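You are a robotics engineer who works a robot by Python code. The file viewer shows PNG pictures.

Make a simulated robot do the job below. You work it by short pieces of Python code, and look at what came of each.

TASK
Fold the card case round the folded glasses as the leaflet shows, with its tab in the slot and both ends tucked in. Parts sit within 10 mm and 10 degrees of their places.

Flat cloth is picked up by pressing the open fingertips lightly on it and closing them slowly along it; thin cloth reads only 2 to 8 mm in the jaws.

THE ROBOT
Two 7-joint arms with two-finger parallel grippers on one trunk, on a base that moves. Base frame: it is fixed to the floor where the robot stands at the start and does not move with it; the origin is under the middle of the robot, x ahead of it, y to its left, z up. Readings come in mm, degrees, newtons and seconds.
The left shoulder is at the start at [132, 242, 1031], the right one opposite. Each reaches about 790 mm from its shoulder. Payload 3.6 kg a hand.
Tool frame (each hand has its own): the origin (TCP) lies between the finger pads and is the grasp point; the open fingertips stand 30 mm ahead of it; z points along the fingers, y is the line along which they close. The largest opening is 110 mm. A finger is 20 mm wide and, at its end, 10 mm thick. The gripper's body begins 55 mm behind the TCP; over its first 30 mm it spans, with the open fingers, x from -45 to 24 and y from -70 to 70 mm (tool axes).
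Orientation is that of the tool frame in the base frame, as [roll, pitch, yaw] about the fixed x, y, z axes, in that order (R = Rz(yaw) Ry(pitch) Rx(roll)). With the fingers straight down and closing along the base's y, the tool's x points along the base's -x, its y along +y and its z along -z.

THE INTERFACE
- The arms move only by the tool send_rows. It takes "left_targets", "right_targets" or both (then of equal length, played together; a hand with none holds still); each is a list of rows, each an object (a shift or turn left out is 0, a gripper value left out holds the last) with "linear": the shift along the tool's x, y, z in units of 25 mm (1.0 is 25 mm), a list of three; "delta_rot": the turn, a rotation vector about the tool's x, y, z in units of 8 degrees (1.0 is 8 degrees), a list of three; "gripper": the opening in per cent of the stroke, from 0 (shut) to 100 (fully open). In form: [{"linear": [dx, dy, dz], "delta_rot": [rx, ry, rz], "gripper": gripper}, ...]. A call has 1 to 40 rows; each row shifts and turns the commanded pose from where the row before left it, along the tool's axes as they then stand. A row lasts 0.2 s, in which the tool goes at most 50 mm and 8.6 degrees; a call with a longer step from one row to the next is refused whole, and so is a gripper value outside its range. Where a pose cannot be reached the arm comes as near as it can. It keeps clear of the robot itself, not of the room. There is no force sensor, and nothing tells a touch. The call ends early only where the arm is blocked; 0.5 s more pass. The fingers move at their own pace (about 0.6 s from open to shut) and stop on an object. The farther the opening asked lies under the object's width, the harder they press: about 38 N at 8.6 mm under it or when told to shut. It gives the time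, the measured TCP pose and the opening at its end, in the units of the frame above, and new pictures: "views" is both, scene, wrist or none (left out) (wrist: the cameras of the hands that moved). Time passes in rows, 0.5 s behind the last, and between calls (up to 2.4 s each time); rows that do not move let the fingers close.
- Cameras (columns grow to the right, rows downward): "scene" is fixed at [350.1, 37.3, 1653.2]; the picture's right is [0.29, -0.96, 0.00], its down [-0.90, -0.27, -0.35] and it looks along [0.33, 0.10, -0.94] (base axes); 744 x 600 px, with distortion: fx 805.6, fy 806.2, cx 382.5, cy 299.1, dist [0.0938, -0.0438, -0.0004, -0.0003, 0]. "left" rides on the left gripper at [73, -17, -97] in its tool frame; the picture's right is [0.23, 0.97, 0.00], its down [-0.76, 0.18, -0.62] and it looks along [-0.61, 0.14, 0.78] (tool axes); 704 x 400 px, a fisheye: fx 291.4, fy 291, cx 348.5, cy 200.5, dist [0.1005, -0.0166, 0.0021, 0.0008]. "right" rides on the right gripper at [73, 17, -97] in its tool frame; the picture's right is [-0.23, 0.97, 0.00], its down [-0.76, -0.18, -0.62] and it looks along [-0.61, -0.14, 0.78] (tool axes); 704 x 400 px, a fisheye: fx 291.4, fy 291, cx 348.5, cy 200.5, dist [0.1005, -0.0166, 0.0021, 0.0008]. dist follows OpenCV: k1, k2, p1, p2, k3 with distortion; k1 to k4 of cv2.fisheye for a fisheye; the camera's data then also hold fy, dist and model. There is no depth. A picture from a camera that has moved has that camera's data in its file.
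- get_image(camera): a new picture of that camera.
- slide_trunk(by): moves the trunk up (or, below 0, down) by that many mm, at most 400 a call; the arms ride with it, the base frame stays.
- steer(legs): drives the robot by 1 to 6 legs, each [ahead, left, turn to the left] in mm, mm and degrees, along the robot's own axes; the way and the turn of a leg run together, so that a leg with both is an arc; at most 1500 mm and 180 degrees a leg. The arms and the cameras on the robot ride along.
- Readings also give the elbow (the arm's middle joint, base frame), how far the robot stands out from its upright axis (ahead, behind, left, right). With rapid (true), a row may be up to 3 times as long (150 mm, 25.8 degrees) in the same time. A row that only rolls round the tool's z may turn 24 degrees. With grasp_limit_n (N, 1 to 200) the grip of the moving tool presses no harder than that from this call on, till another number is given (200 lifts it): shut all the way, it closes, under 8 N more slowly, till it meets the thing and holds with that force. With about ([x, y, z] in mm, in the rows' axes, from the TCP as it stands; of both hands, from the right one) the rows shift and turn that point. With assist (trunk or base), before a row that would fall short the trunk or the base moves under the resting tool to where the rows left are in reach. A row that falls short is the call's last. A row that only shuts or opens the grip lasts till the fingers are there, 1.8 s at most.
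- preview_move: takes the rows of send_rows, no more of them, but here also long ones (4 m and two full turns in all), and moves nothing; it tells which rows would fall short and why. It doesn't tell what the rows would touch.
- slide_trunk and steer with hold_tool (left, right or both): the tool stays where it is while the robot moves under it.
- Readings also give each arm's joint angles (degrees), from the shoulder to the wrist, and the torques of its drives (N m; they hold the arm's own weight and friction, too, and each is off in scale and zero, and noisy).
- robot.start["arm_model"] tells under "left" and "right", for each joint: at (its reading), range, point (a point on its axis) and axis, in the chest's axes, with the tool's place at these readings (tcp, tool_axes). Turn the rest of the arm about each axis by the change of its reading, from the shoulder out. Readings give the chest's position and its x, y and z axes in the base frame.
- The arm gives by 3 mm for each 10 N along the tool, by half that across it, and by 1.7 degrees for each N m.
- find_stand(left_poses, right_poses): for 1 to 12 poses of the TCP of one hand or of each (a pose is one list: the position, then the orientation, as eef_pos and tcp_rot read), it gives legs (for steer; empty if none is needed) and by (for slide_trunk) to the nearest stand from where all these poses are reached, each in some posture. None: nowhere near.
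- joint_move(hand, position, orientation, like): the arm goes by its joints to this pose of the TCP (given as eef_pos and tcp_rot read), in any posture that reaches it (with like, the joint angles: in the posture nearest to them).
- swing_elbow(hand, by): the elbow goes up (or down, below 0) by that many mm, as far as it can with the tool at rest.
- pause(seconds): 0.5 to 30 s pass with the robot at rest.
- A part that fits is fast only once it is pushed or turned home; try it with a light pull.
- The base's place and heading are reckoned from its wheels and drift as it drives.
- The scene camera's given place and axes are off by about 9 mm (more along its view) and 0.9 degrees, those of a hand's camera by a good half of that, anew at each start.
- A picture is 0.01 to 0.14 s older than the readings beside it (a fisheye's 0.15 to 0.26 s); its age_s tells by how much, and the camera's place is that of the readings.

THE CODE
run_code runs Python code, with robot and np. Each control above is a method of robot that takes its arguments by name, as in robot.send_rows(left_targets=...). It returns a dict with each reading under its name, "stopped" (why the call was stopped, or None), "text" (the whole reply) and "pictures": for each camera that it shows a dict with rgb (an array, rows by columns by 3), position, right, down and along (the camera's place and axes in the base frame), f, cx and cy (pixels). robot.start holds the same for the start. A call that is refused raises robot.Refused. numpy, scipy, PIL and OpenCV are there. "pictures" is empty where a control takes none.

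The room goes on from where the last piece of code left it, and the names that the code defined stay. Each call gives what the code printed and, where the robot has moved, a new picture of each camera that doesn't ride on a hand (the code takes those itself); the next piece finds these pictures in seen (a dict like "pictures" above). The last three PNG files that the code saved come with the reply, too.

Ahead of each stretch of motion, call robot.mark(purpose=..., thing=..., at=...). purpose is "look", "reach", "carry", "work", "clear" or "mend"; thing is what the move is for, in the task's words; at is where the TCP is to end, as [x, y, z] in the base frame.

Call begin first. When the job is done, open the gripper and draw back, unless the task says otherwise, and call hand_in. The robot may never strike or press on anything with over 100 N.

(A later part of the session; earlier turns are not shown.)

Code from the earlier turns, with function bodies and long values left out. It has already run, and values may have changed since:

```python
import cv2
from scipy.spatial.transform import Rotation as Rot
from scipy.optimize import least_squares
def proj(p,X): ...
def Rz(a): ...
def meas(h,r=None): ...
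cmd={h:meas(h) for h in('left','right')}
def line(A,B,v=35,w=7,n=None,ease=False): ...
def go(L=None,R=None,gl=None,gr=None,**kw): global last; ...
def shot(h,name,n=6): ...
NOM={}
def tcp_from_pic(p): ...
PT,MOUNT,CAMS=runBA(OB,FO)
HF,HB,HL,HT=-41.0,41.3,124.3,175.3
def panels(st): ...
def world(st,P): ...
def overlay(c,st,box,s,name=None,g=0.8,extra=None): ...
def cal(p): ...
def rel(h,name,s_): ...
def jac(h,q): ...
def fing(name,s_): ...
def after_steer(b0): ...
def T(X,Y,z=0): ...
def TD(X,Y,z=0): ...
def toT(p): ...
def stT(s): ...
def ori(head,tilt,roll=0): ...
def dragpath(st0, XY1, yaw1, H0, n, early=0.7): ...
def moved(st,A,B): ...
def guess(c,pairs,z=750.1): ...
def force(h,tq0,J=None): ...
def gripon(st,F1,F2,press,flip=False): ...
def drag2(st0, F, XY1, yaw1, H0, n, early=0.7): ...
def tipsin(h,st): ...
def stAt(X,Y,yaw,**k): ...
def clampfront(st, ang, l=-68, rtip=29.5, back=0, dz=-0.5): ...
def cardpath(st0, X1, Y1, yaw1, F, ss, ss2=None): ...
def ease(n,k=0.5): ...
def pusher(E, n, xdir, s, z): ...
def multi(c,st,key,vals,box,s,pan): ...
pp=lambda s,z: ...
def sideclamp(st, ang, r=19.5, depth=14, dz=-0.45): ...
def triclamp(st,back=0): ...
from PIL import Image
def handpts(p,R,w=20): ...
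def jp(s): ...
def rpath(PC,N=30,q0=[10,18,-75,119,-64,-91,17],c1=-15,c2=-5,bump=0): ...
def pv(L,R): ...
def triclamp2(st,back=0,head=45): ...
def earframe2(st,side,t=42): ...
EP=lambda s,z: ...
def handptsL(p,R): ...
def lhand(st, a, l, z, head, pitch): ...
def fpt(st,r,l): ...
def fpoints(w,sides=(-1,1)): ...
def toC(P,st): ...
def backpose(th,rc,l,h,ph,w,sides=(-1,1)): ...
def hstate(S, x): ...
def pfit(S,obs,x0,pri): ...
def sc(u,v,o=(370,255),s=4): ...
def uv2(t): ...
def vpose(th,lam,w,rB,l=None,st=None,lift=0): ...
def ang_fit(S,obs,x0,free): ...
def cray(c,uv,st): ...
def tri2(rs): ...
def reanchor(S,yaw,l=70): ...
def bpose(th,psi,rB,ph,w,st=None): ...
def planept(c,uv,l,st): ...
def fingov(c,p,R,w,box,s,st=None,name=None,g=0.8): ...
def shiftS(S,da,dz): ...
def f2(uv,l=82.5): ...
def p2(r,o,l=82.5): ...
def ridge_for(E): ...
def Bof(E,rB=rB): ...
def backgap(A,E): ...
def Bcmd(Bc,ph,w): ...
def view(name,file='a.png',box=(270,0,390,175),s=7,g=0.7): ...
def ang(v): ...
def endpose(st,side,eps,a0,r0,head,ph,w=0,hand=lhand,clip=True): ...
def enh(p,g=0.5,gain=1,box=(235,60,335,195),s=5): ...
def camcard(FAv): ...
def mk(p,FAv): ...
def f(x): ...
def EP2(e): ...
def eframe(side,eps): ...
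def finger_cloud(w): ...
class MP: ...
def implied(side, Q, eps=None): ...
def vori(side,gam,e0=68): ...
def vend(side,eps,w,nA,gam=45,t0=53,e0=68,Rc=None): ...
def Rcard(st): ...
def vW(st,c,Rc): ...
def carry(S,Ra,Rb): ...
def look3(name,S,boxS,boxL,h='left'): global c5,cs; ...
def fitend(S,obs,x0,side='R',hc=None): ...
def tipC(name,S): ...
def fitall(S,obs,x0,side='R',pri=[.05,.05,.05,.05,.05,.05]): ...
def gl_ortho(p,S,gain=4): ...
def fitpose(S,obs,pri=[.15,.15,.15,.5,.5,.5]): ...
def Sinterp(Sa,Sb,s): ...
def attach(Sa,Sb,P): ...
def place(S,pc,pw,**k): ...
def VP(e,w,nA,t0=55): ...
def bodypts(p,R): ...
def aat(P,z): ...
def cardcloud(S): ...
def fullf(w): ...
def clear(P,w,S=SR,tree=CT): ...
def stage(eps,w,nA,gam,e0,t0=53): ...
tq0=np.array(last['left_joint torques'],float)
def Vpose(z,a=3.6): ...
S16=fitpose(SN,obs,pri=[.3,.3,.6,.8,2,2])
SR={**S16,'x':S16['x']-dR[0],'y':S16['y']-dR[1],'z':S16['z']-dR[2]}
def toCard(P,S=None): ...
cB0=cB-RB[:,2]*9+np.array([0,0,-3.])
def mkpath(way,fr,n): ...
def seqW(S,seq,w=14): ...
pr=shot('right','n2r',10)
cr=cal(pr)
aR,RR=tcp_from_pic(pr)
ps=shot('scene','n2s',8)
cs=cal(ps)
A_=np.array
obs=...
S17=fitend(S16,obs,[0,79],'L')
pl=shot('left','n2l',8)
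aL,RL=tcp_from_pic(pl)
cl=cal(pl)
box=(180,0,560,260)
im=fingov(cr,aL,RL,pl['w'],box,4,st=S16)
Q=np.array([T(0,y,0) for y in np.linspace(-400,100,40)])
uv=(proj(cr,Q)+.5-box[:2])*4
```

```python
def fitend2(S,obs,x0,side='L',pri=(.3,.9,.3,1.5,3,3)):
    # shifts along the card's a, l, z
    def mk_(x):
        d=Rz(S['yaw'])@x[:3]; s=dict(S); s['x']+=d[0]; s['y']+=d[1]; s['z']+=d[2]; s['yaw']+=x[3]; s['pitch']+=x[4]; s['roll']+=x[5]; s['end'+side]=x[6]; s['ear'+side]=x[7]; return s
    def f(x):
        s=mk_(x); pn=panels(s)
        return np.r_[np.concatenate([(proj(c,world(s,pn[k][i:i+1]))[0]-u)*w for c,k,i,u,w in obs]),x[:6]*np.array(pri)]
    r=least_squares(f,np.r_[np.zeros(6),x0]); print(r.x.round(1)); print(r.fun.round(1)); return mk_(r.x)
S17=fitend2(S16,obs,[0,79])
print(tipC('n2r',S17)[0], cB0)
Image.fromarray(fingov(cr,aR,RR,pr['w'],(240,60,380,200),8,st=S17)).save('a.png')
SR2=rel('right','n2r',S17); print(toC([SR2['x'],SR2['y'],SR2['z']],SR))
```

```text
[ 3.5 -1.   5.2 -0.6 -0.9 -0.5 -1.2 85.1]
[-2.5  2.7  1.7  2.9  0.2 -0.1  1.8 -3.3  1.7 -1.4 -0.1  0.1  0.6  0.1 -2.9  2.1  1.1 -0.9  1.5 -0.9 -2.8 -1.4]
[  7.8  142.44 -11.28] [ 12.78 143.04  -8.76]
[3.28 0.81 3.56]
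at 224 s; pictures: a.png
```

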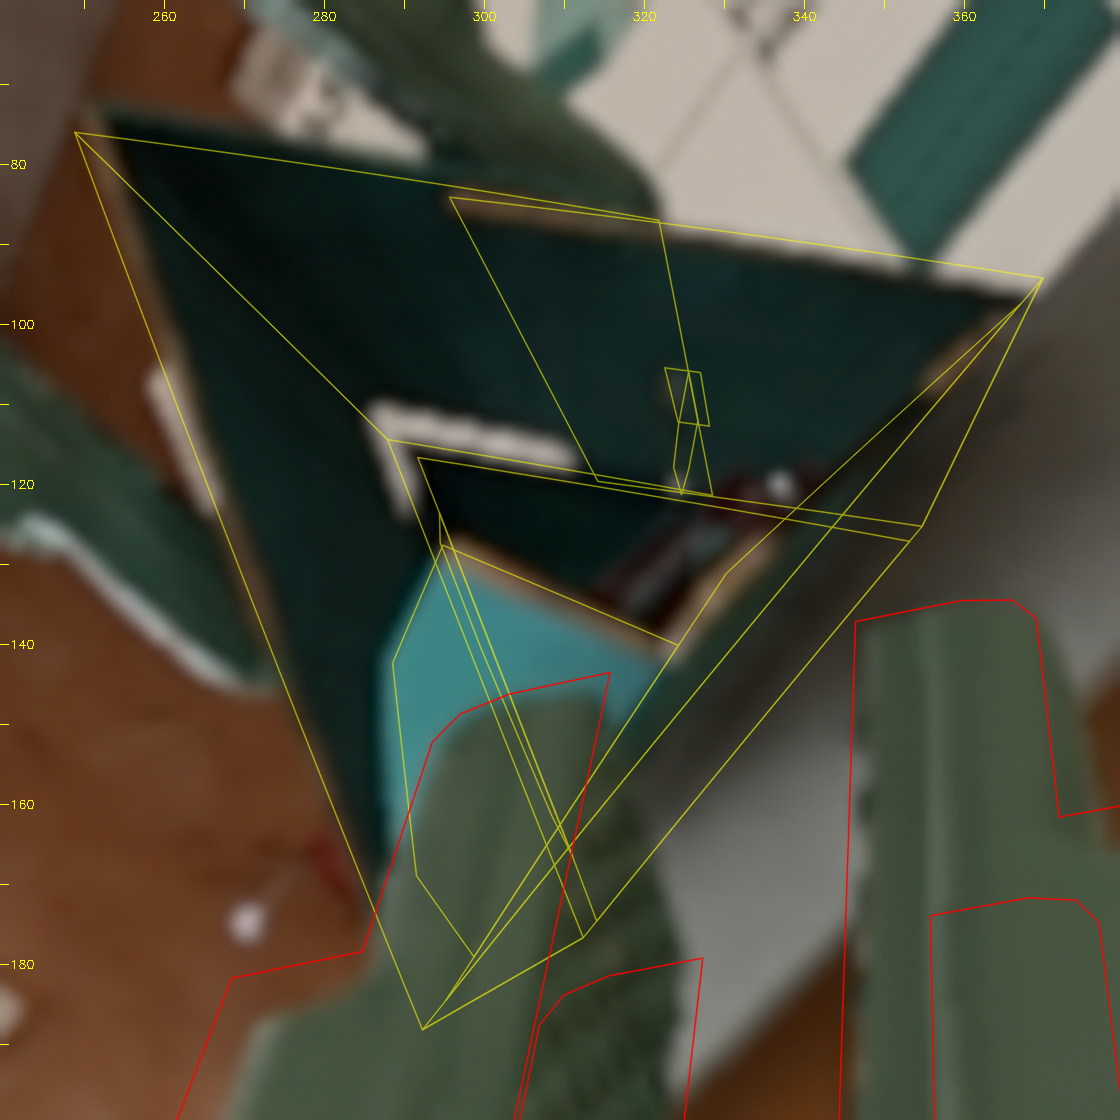

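```python
Sb={**S16,'pitch':-0.3,'roll':-0.2,'yaw':-214.1,'earL':83}
tipw=cmd['right'][0]+30*cmd['right'][1][:,2]
SRc=place(Sb,[9.8,141.2,-11.5],tipw)
print(toC([SRc['x'],SRc['y'],SRc['z']],SR))
SEQ=[(-2,4.5,60,55,53),(5,4.5,59,56,53),(13,5,57,58,53),(21,5,55,61,53),(29,5.5,52,64,53),(36,6,50,66,53),(43,7,48,68,53),(50,8,46,68,53)]
F1=seqW(SRc,SEQ)
robot.mark(purpose='work',thing='near end of the card case (fold up and tuck in)',at=F1[-1][0].round().tolist())
first=line(cmd['right'],F1[0],n=2)
go(None,first+F1[1:]+[F1[-1]],None,None)
def lookR(name,S,box=(240,40,400,200),s=6):
    global pr,cr,aR,RR,ps,cs
    pr=shot('right',name,10); cr=cal(pr); aR,RR=tcp_from_pic(pr); ps=shot('scene',name+'s',8); cs=cal(ps)
    d=aR-cmd['right'][0]; Sp={**S,'x':S['x']+d[0],'y':S['y']+d[1],'z':S['z']+d[2]}
    Image.fromarray(np.hstack([enh(pr,0.65,1.2,box,s),fingov(cr,aR,RR,pr['w'],box,s,st=Sp)])).save('a.png')
    bs=(510,420,630,550)
    Image.fromarray(np.hstack([enh(ps,0.8,1,bs,7),fingov(cs,aR,RR,pr['w'],bs,7,st=Sp)])).save('c.png')
    print('pic-cmd',d.round(1),'left force',force('left',tq0).round(1),'left err',(meas('left')[0]-cmd['left'][0]).round(1))
    return Sp
Sp=lookR('n3r',{**SRc,'endL':50,'earL':89})
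```

```text
[2.48 1.93 3.5 ]
-2 [  7.6 134.3  -5.2] [82.8 47.9] [-267. -168.  -68.]
5 [  7.5 134.9   1.9] [76.6 47.1] [-269. -167.  -55.]
13 [  7. 134.  10.] [75.6 44.9] [-272. -163.  -35.]
21 [  6.8 132.   17.8] [73.3 41.8] [-275. -157.  -13.]
29 [  6.2 128.6  25.2] [77.4 37.3] [-275. -148.   12.]
36 [  5.7 124.5  31.6] [79.4 32.5] [-273. -140.   29.]
43 [  4.7 119.6  37. ] [84.5 27.1] [-270. -131.   46.]
50 [  3.6 113.8  42. ] [88.9 20.9] [-265. -122.   55.]
right at [ 485.6 -149.6  796.4] err [1.2 1.5 0.4] [0.1 0.1 0.1] w 14.3 q [3.3, 28.6, -53.3, 138.4, 91.4, 66.1, 86.6] tq [2.21, -0.26, -1.09, 5.66, -0.56, -0.56, -0.13]
t 226.3 chest [170.8, -111.5, 1038.6]
pic-cmd [-1.  -0.4  1.8] left force [-0.4  0.  -2.6] left err [-1.9 -1.9  1.1]
at 226 s; pictures: scene, a.png, c.png
```

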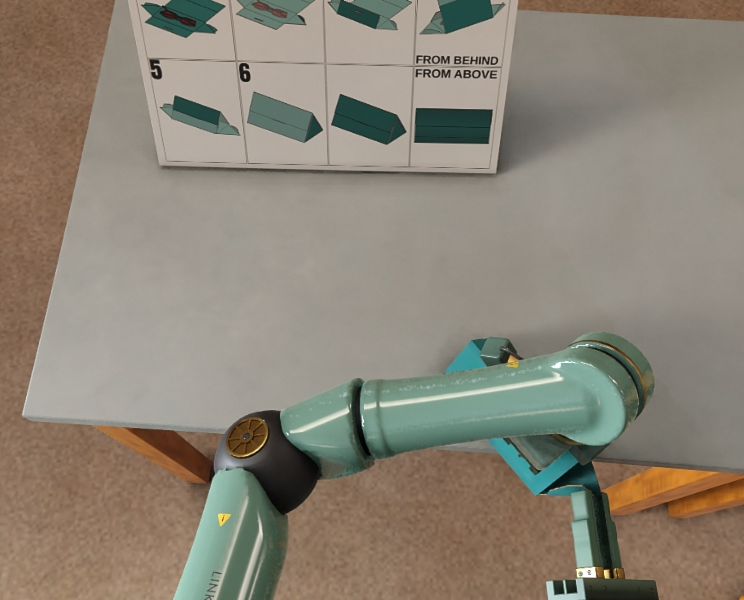

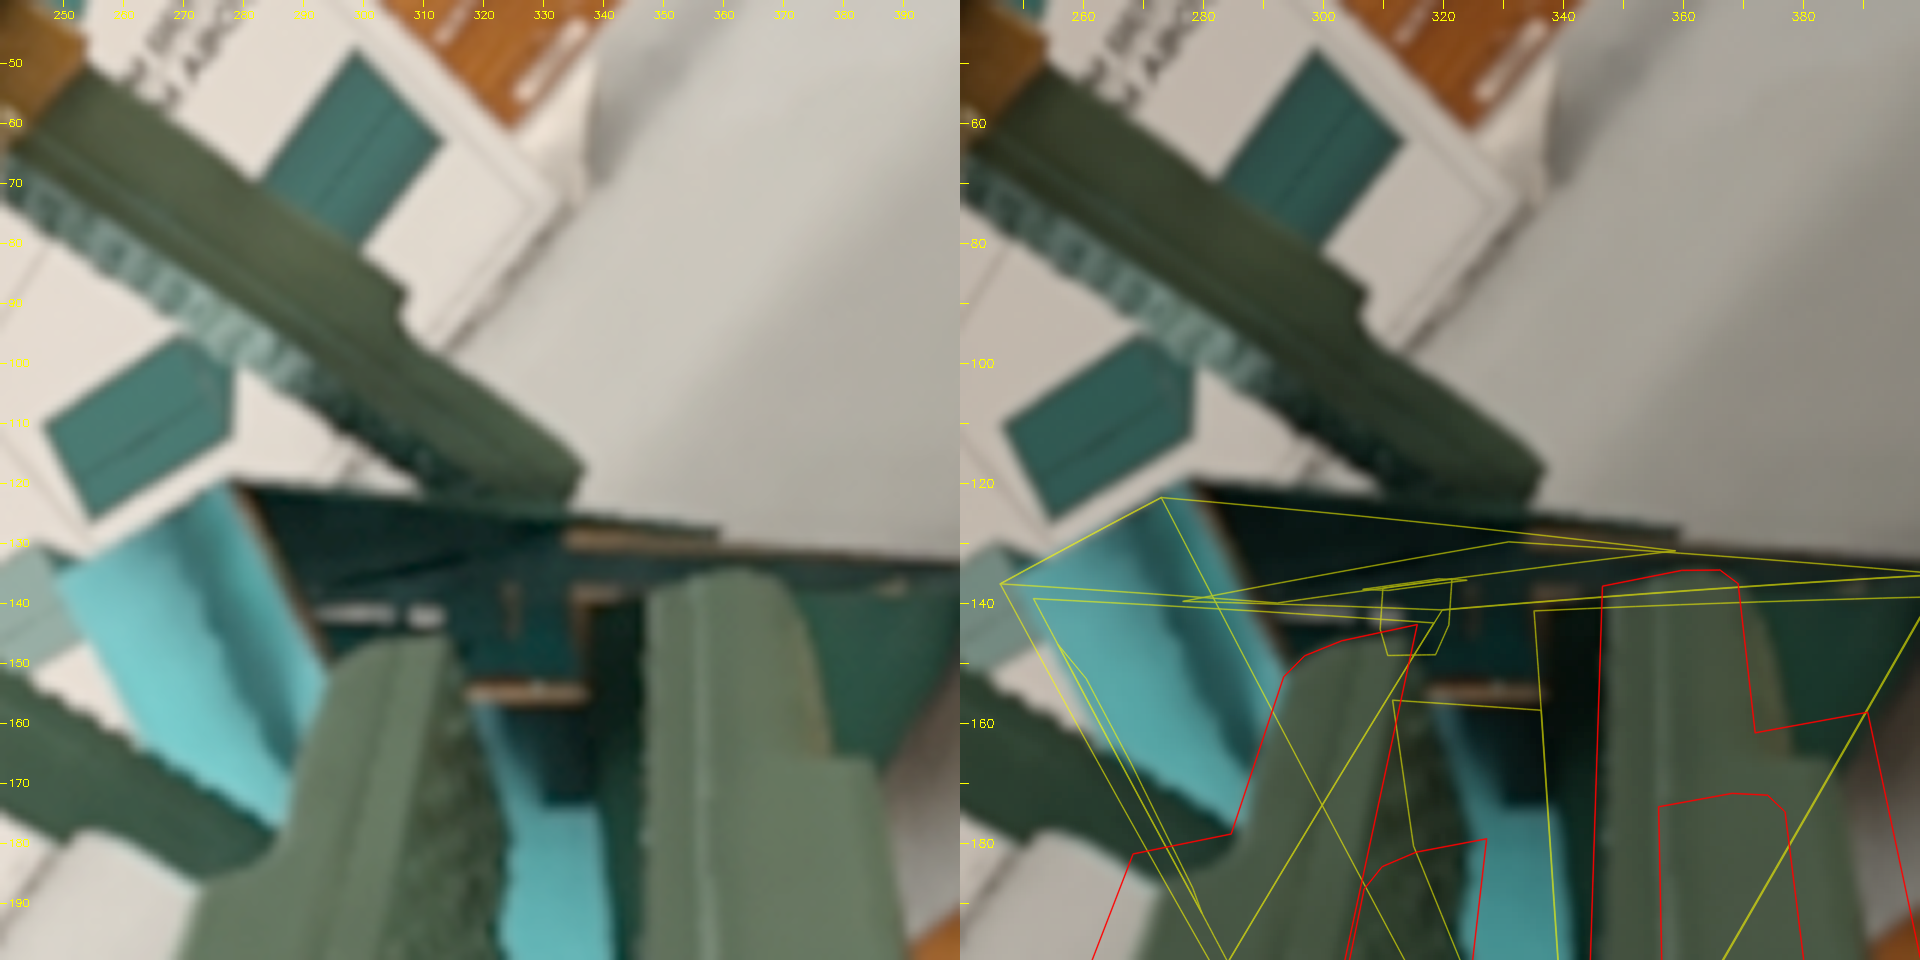

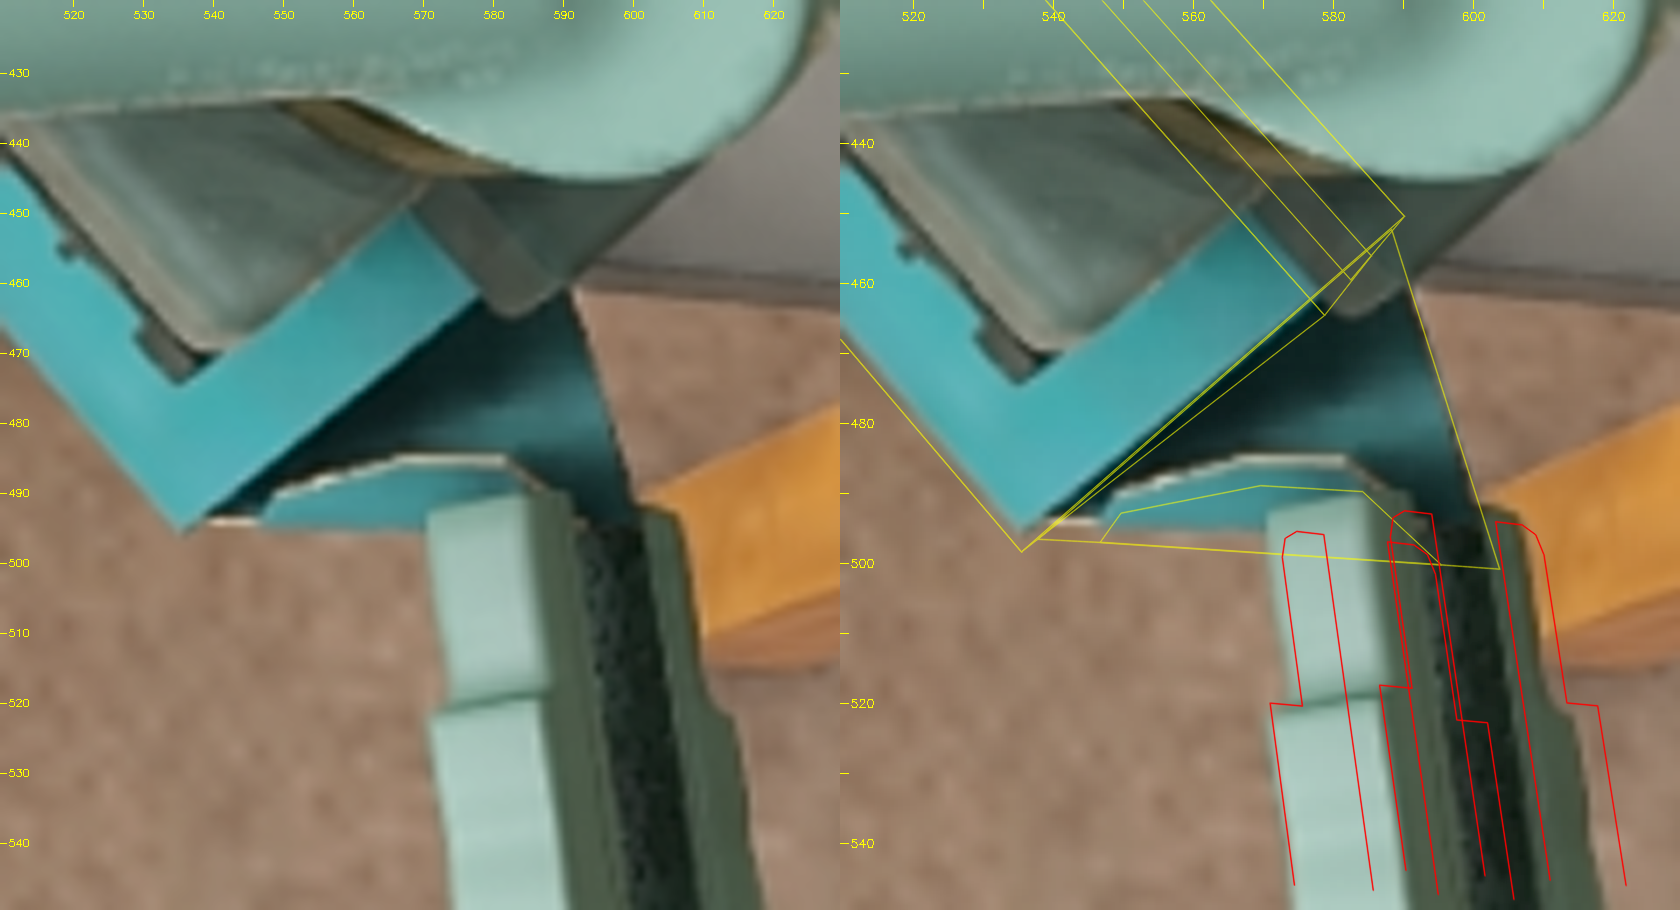

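```python
Image.fromarray(enh(ps,0.8,1,(528,452,622,530),16)).save('c.png')
Image.fromarray(enh(pr,0.6,1.3,(240,100,440,290),7)).save('a.png')
pl=shot('left','n3l',8); aL,RL=tcp_from_pic(pl); cl=cal(pl)
Image.fromarray(np.hstack([enh(pl,0.7,1.2,(270,160,420,270),6),fingov(cl,aR,RR,pr['w'],(270,160,420,270),6,st={**S16,'endL':52,'earL':86})])).save('b.png')
```

```text
at 226 s; pictures: c.png, a.png, b.png
```

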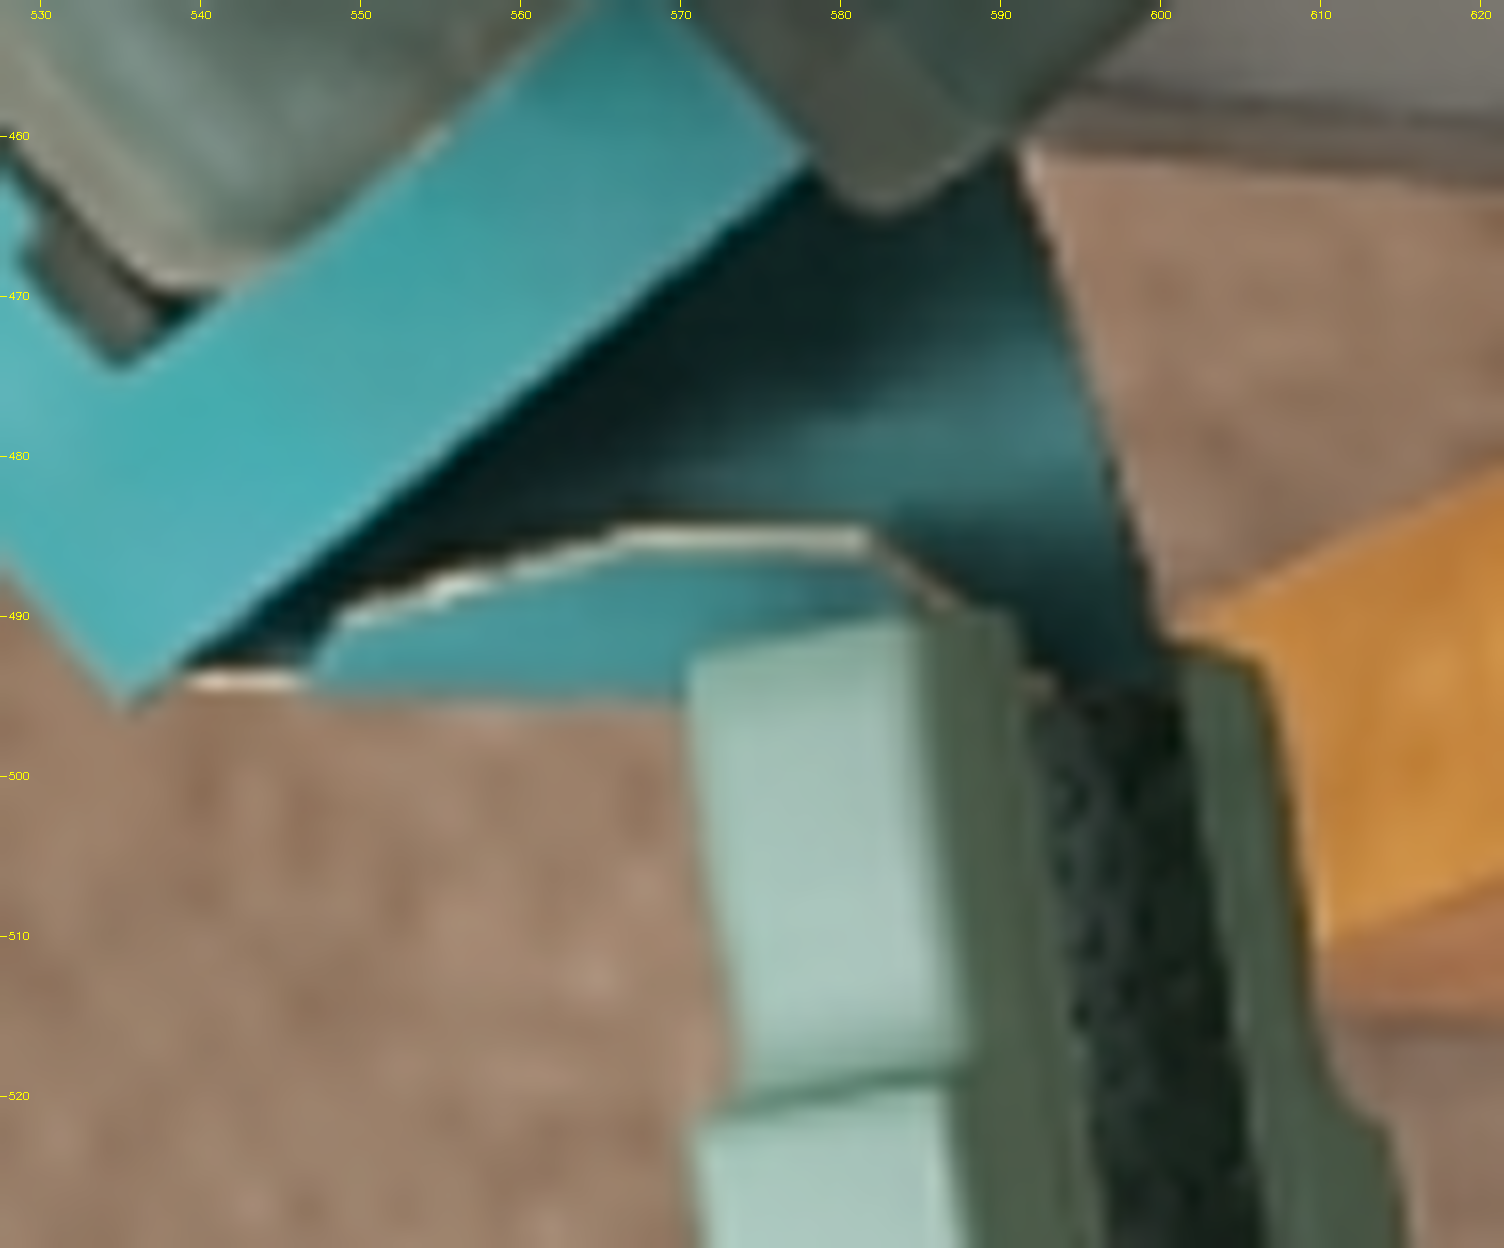

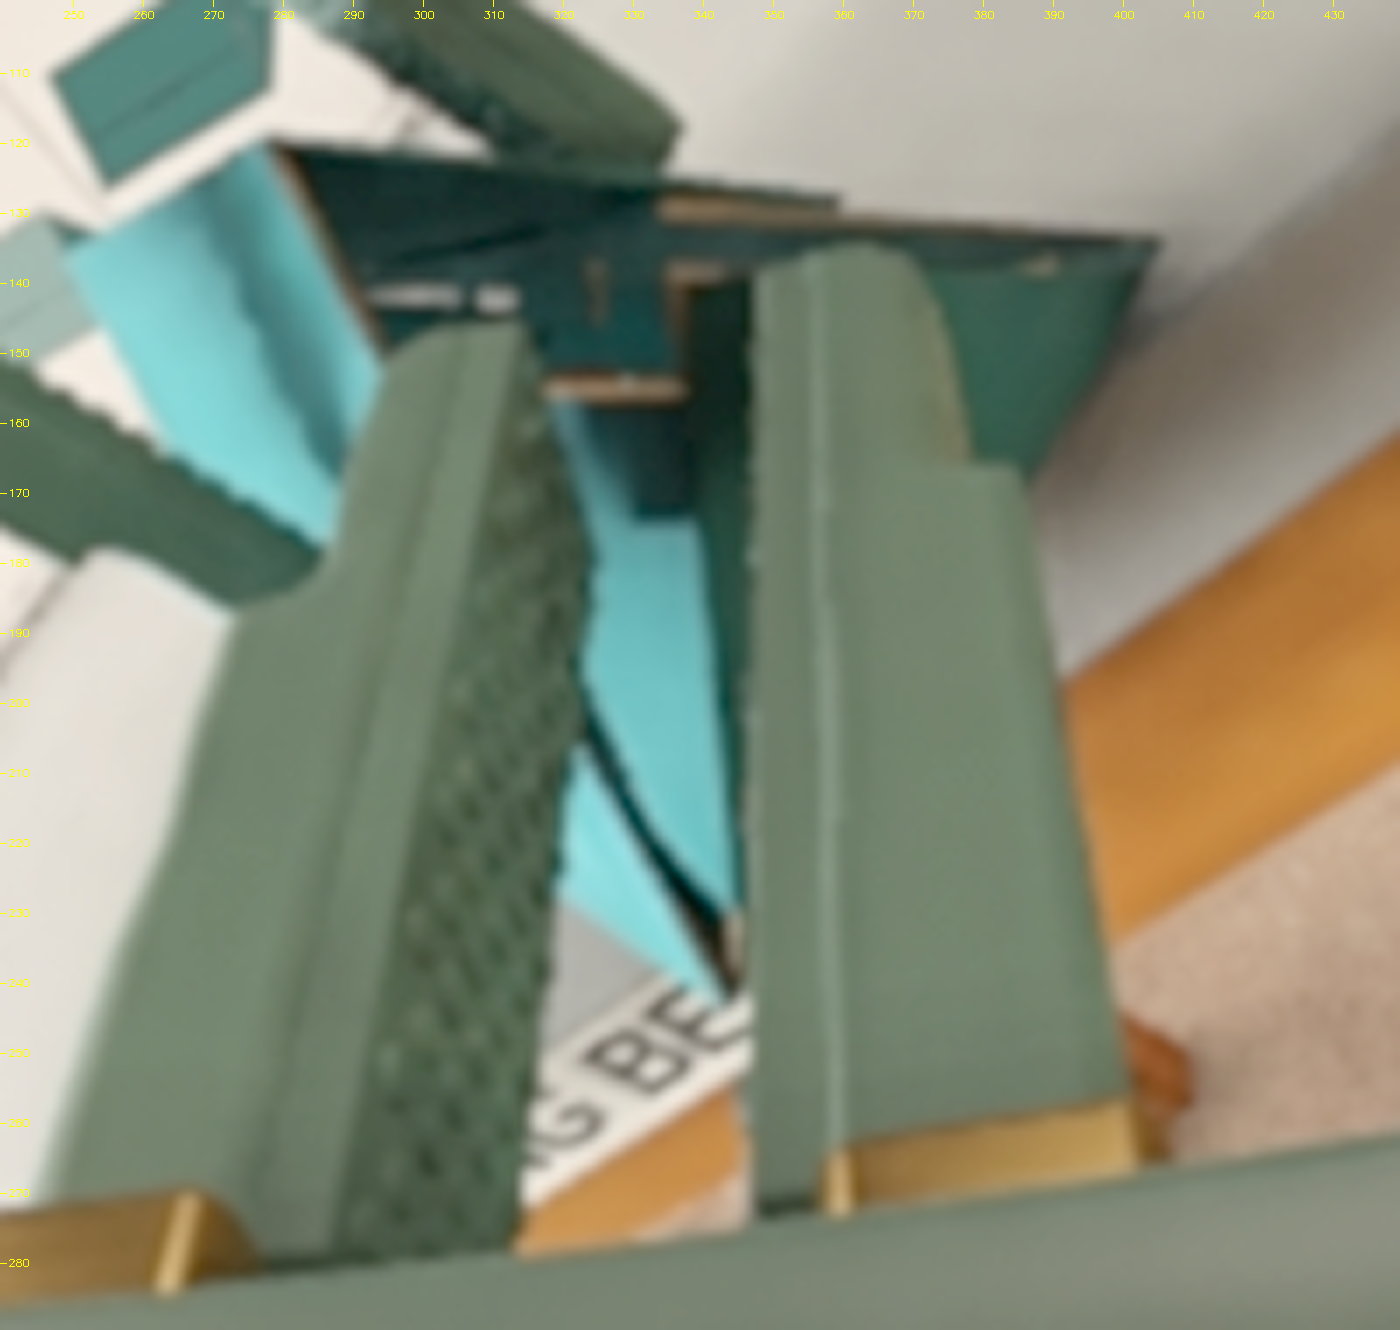

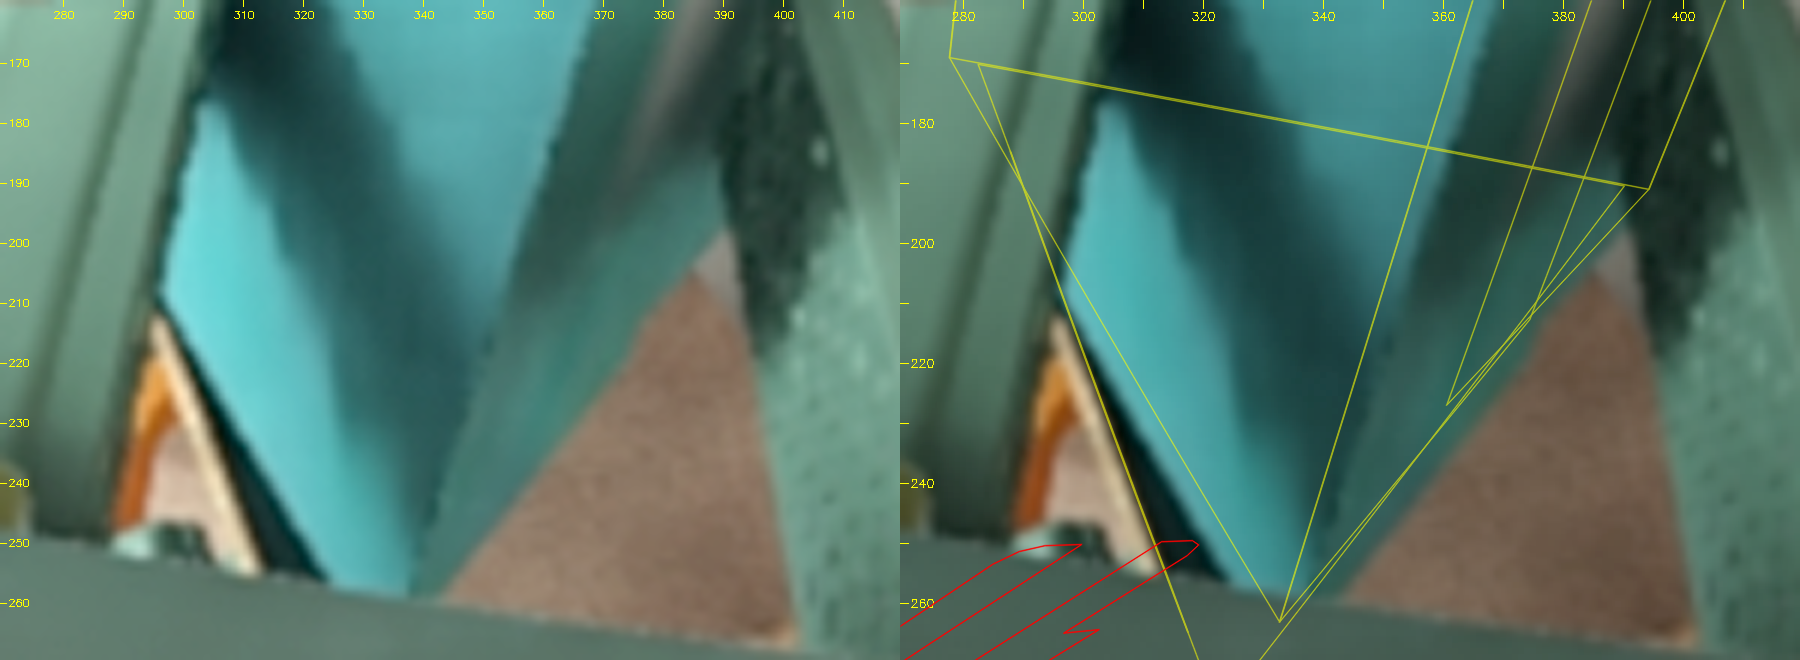

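```python
def jointfit(Sp,obsR,obsS,fS,x0,foff=(0.8,2.0),pri=(.15,.15,.15,.8,.8,.8)):
    # case relative to the right hand as pictured; scene gets a free pixel offset tied by the finger points; hand camera is tied to its own fingers
    def mk_(x):
        d=Rz(Sp['yaw'])@x[:3]; s=dict(Sp); piv=world(Sp,A_([0,90.,30])); 
        s['yaw']+=x[3]; s['pitch']+=x[4]; s['roll']+=x[5]; s=place(s,[0,90,30],piv+d); s['endL']=x[6]; s['earL']=x[7]; return s
    def f(x):
        s=mk_(x); pn=panels(s); r=[]
        for k,i,u,w in obsR: r.append((proj(cr,world(s,pn[k][i:i+1]))[0]+x[10:12]-u)*w)
        for k,i,u,w in obsS: r.append((proj(cs,world(s,pn[k][i:i+1]))[0]+x[8:10]-u)*w)
        for v,u,w in fS: r.append((proj(cs,(aR+RR@v)[None])[0]+x[8:10]-u)*w)
        return np.r_[np.concatenate(r),x[:6]*np.array(pri),(x[10:12]-foff)*0.7]
    r=least_squares(f,np.r_[np.zeros(6),x0,0,0,0,0]); print(r.x.round(1)); print(r.fun.round(1)); return mk_(r.x)
obsR=[('back',1,A_([277.8,120]),.6),('back',2,A_([249,136.5]),.4),('back',0,A_([343.5,243]),.6),('front',0,A_([405,134]),.4),('front',1,A_([333.5,129]),.3),('earL',0,A_([337,155]),.6),('earL',4,A_([345.5,230]),.5),('endL',1,A_([335.5,138]),.3)]
obsS=[('back',0,A_([535.3,495.3]),1),('earL',4,A_([546.5,494.2]),1),('earL',3,A_([549,490]),.7),('earL',2,A_([566,485]),.7),('earL',1,A_([581.5,485]),1),('earL',0,A_([592.5,494.3]),.7),('endL',1,A_([601,494.3]),.5)]
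for s in (-1,1): print(s,proj(cs,(aR+RR@A_([10,s*7.15,30]))[None]).round(1))
fS=[(A_([10,-7.15,30]),A_([591.3,490]),1),(A_([10,7.15,30]),A_([601,491.5]),1)]
S18=jointfit(Sp,obsR,obsS,fS,[51,84])
cc,Rc_=tipC('n3r',S18); print(cc,'planned',toCard(cmd['right'],SRc)[0]); print(implied(1,cc+finger_cloud(14.3)@Rc_.T-30*Rc_[:,2]))
print({k:round(float(v),1) for k,v in S18.items()})
Image.fromarray(fingov(cr,aR,RR,pr['w'],(240,100,440,290),6,st=S18)).save('a.png')
```

```text
-1 [[594.  492.9]]
1 [[603.1 494. ]]
[-2.4  0.5 -1.1  0.1  0.3  0.  52.9 84.  -2.3 -2.3  0.5  1. ]
[-0.2  0.7 -0.2  0.1  0.1  1.3  0.9 -0.1  0.5 -0.2 -0.2 -0.9 -0.1 -0.  -0.3 -0.4 -0.5 -0.3 -0.6 -0.9 -0.5 -0.5  0.9 -0.   0.   0.3  0.7  0.4  0.4  0.4  0.3
  0.5 -0.2  0.1 -0.4  0.1 -0.2  0.   0.2  0.  -0.2 -0.7]
[  6.03 113.28  43.13] planned [  3.64 113.83  42.04]
(np.float64(51.6506506067644), np.float64(74.60701982901166), np.float64(20.44759108127693))
{'x': 580.2, 'y': -51.2, 'z': 753.4, 'yaw': -214.0, 'front': 121.6, 'back': 119.3, 'lid': 121.6, 'tab': 90.0, 'earR': 88.0, 'earL': 84.0, 'pitch': 0.0, 'roll': -0.2, 'endR': 93.0, 'endL': 52.9}
at 226 s; pictures: a.png
```

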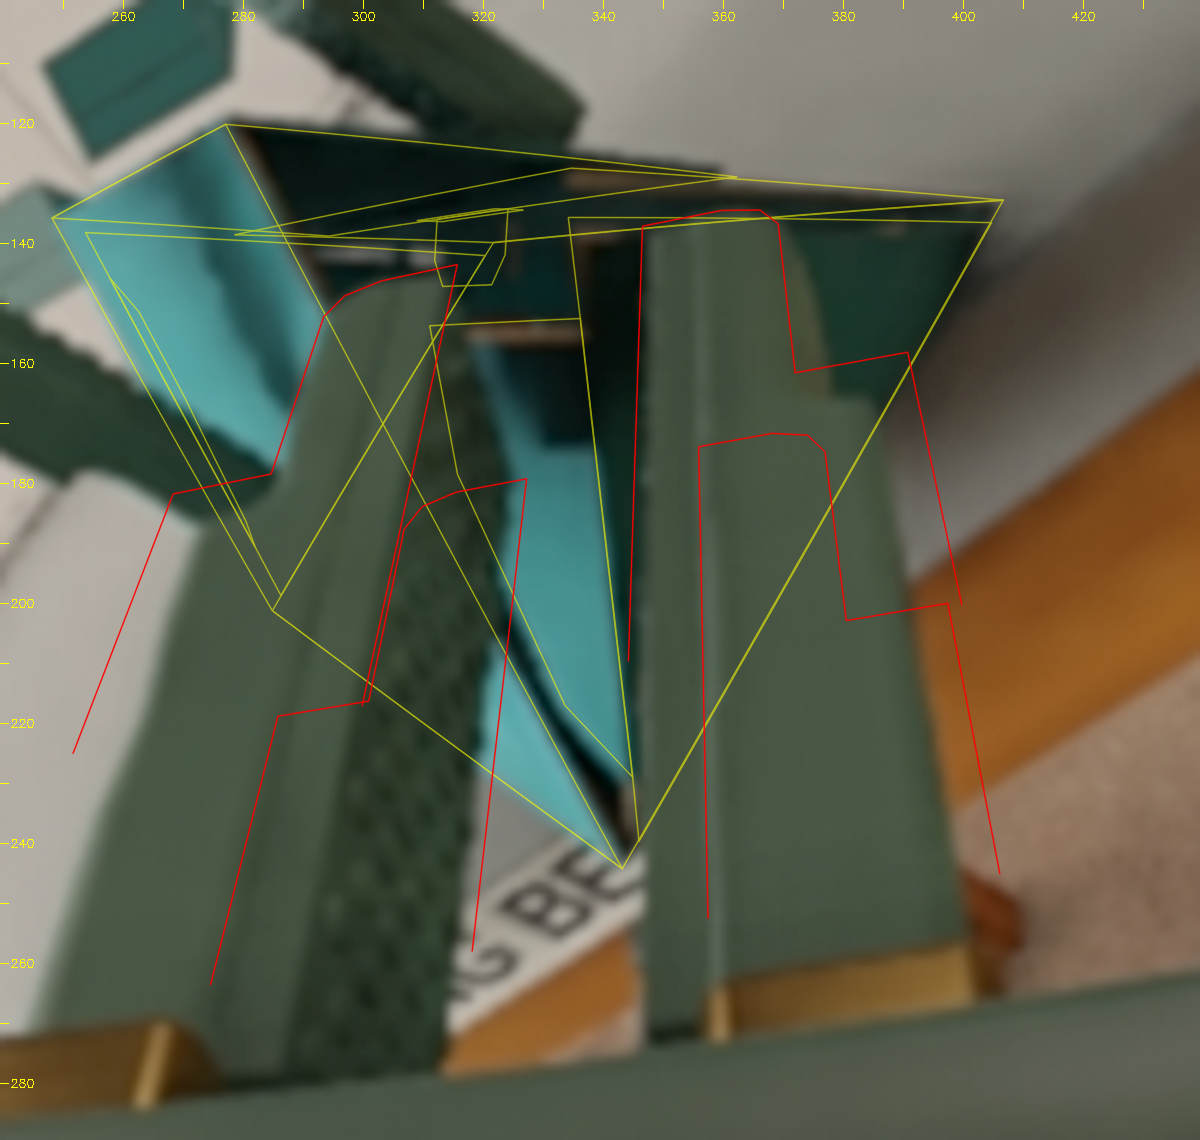

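```python
SRc=rel('right','n3r',S18)
ub,mb=uv2(119.3)
def earmargin(eps,ear):
    P=panels({**S18,'endL':eps,'earL':ear})['earL']; Q=np.vstack([np.linspace(p,q,30) for p,q in zip(P[:-1],P[1:])])
    ins=Q[:,1]<83; 
    d=(Q[:,[0,2]]-[HB,0])@mb
    return (round(float((82.5-Q[:,1]).max()),1), d[ins].round(1).min() if ins.any() else None, d[ins].round(1).max() if ins.any() else None)
print(mb, (A_([0,20])-[HB,0])@mb)
for eps in (60,63,66,69,72,75): print(eps,[earmargin(eps,e) for e in (84,95,105)])
SEQ=[(54,9,45,68,53),(57,10.5,45,68,53.5),(60,11.5,45,68,54),(62,11.7,45,68,54.5)]
F2=seqW(SRc,SEQ)
go(None,F2+[F2[-1]]*2,None,None)
Sp=lookR('n4r',{**SRc,'endL':63,'earL':105},box=(240,100,420,280),s=5)
pl=shot('left','n4l',8); cl=cal(pl)
Image.fromarray(np.hstack([enh(pl,0.7,1.2,(270,160,420,270),6),fingov(cl,aR,RR,pr['w'],(270,160,420,270),6,st={**S16,'endL':63,'earL':105})])).save('b.png')
```

```text
[0.87 0.49] -26.22881191646965
60 [(-1.9, None, None), (-1.5, None, None), (-1.4, None, None)]
63 [(-1.0, None, None), (-0.6, None, None), (-0.6, None, None)]
66 [(-0.1, np.float64(-1.9), np.float64(-1.5)), (0.2, np.float64(-3.1), np.float64(-3.0)), (0.3, np.float64(-4.9), np.float64(-4.1))]
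69 [(0.8, np.float64(-2.2), np.float64(-0.4)), (1.1, np.float64(-3.4), np.float64(-3.0)), (1.1, np.float64(-6.1), np.float64(-4.0))]
72 [(2.1, np.float64(-2.5), np.float64(-0.4)), (2.6, np.float64(-3.6), np.float64(-3.1)), (2.5, np.float64(-6.3), np.float64(-3.9))]
75 [(4.3, np.float64(-2.7), np.float64(-0.5)), (4.7, np.float64(-3.8), np.float64(-3.1)), (4.6, np.float64(-6.5), np.float64(-3.7))]
54 [  2.7 110.4  44.2] [94.1 17.3] [-261. -119.   58.]
57 [  1.1 107.6  45.8] [103.   14.5] [-258. -119.   60.]
60 [  0.  105.   47.4] [106.9  11.8] [-255. -118.   61.]
62 [ -0.4 103.4  48.7] [106.3  10.2] [-254. -117.   63.]
right at [ 496.9 -144.5  803. ] err [1.8 1.5 1.2] [ 0.6  0.4 -0.1] w 14.4 q [5.2, 26.5, -52.4, 138.4, 94.5, 67.4, 82.6] tq [2.62, -0.07, -0.85, 5.7, -0.62, -0.54, -0.16]
t 227.5 chest [170.8, -111.5, 1038.6]
pic-cmd [1.7 0.7 0.5] left force [-0.6 -0.1 -2.8] left err [-1.8 -1.9  1.1]
at 228 s; pictures: scene, a.png, c.png, b.png
```

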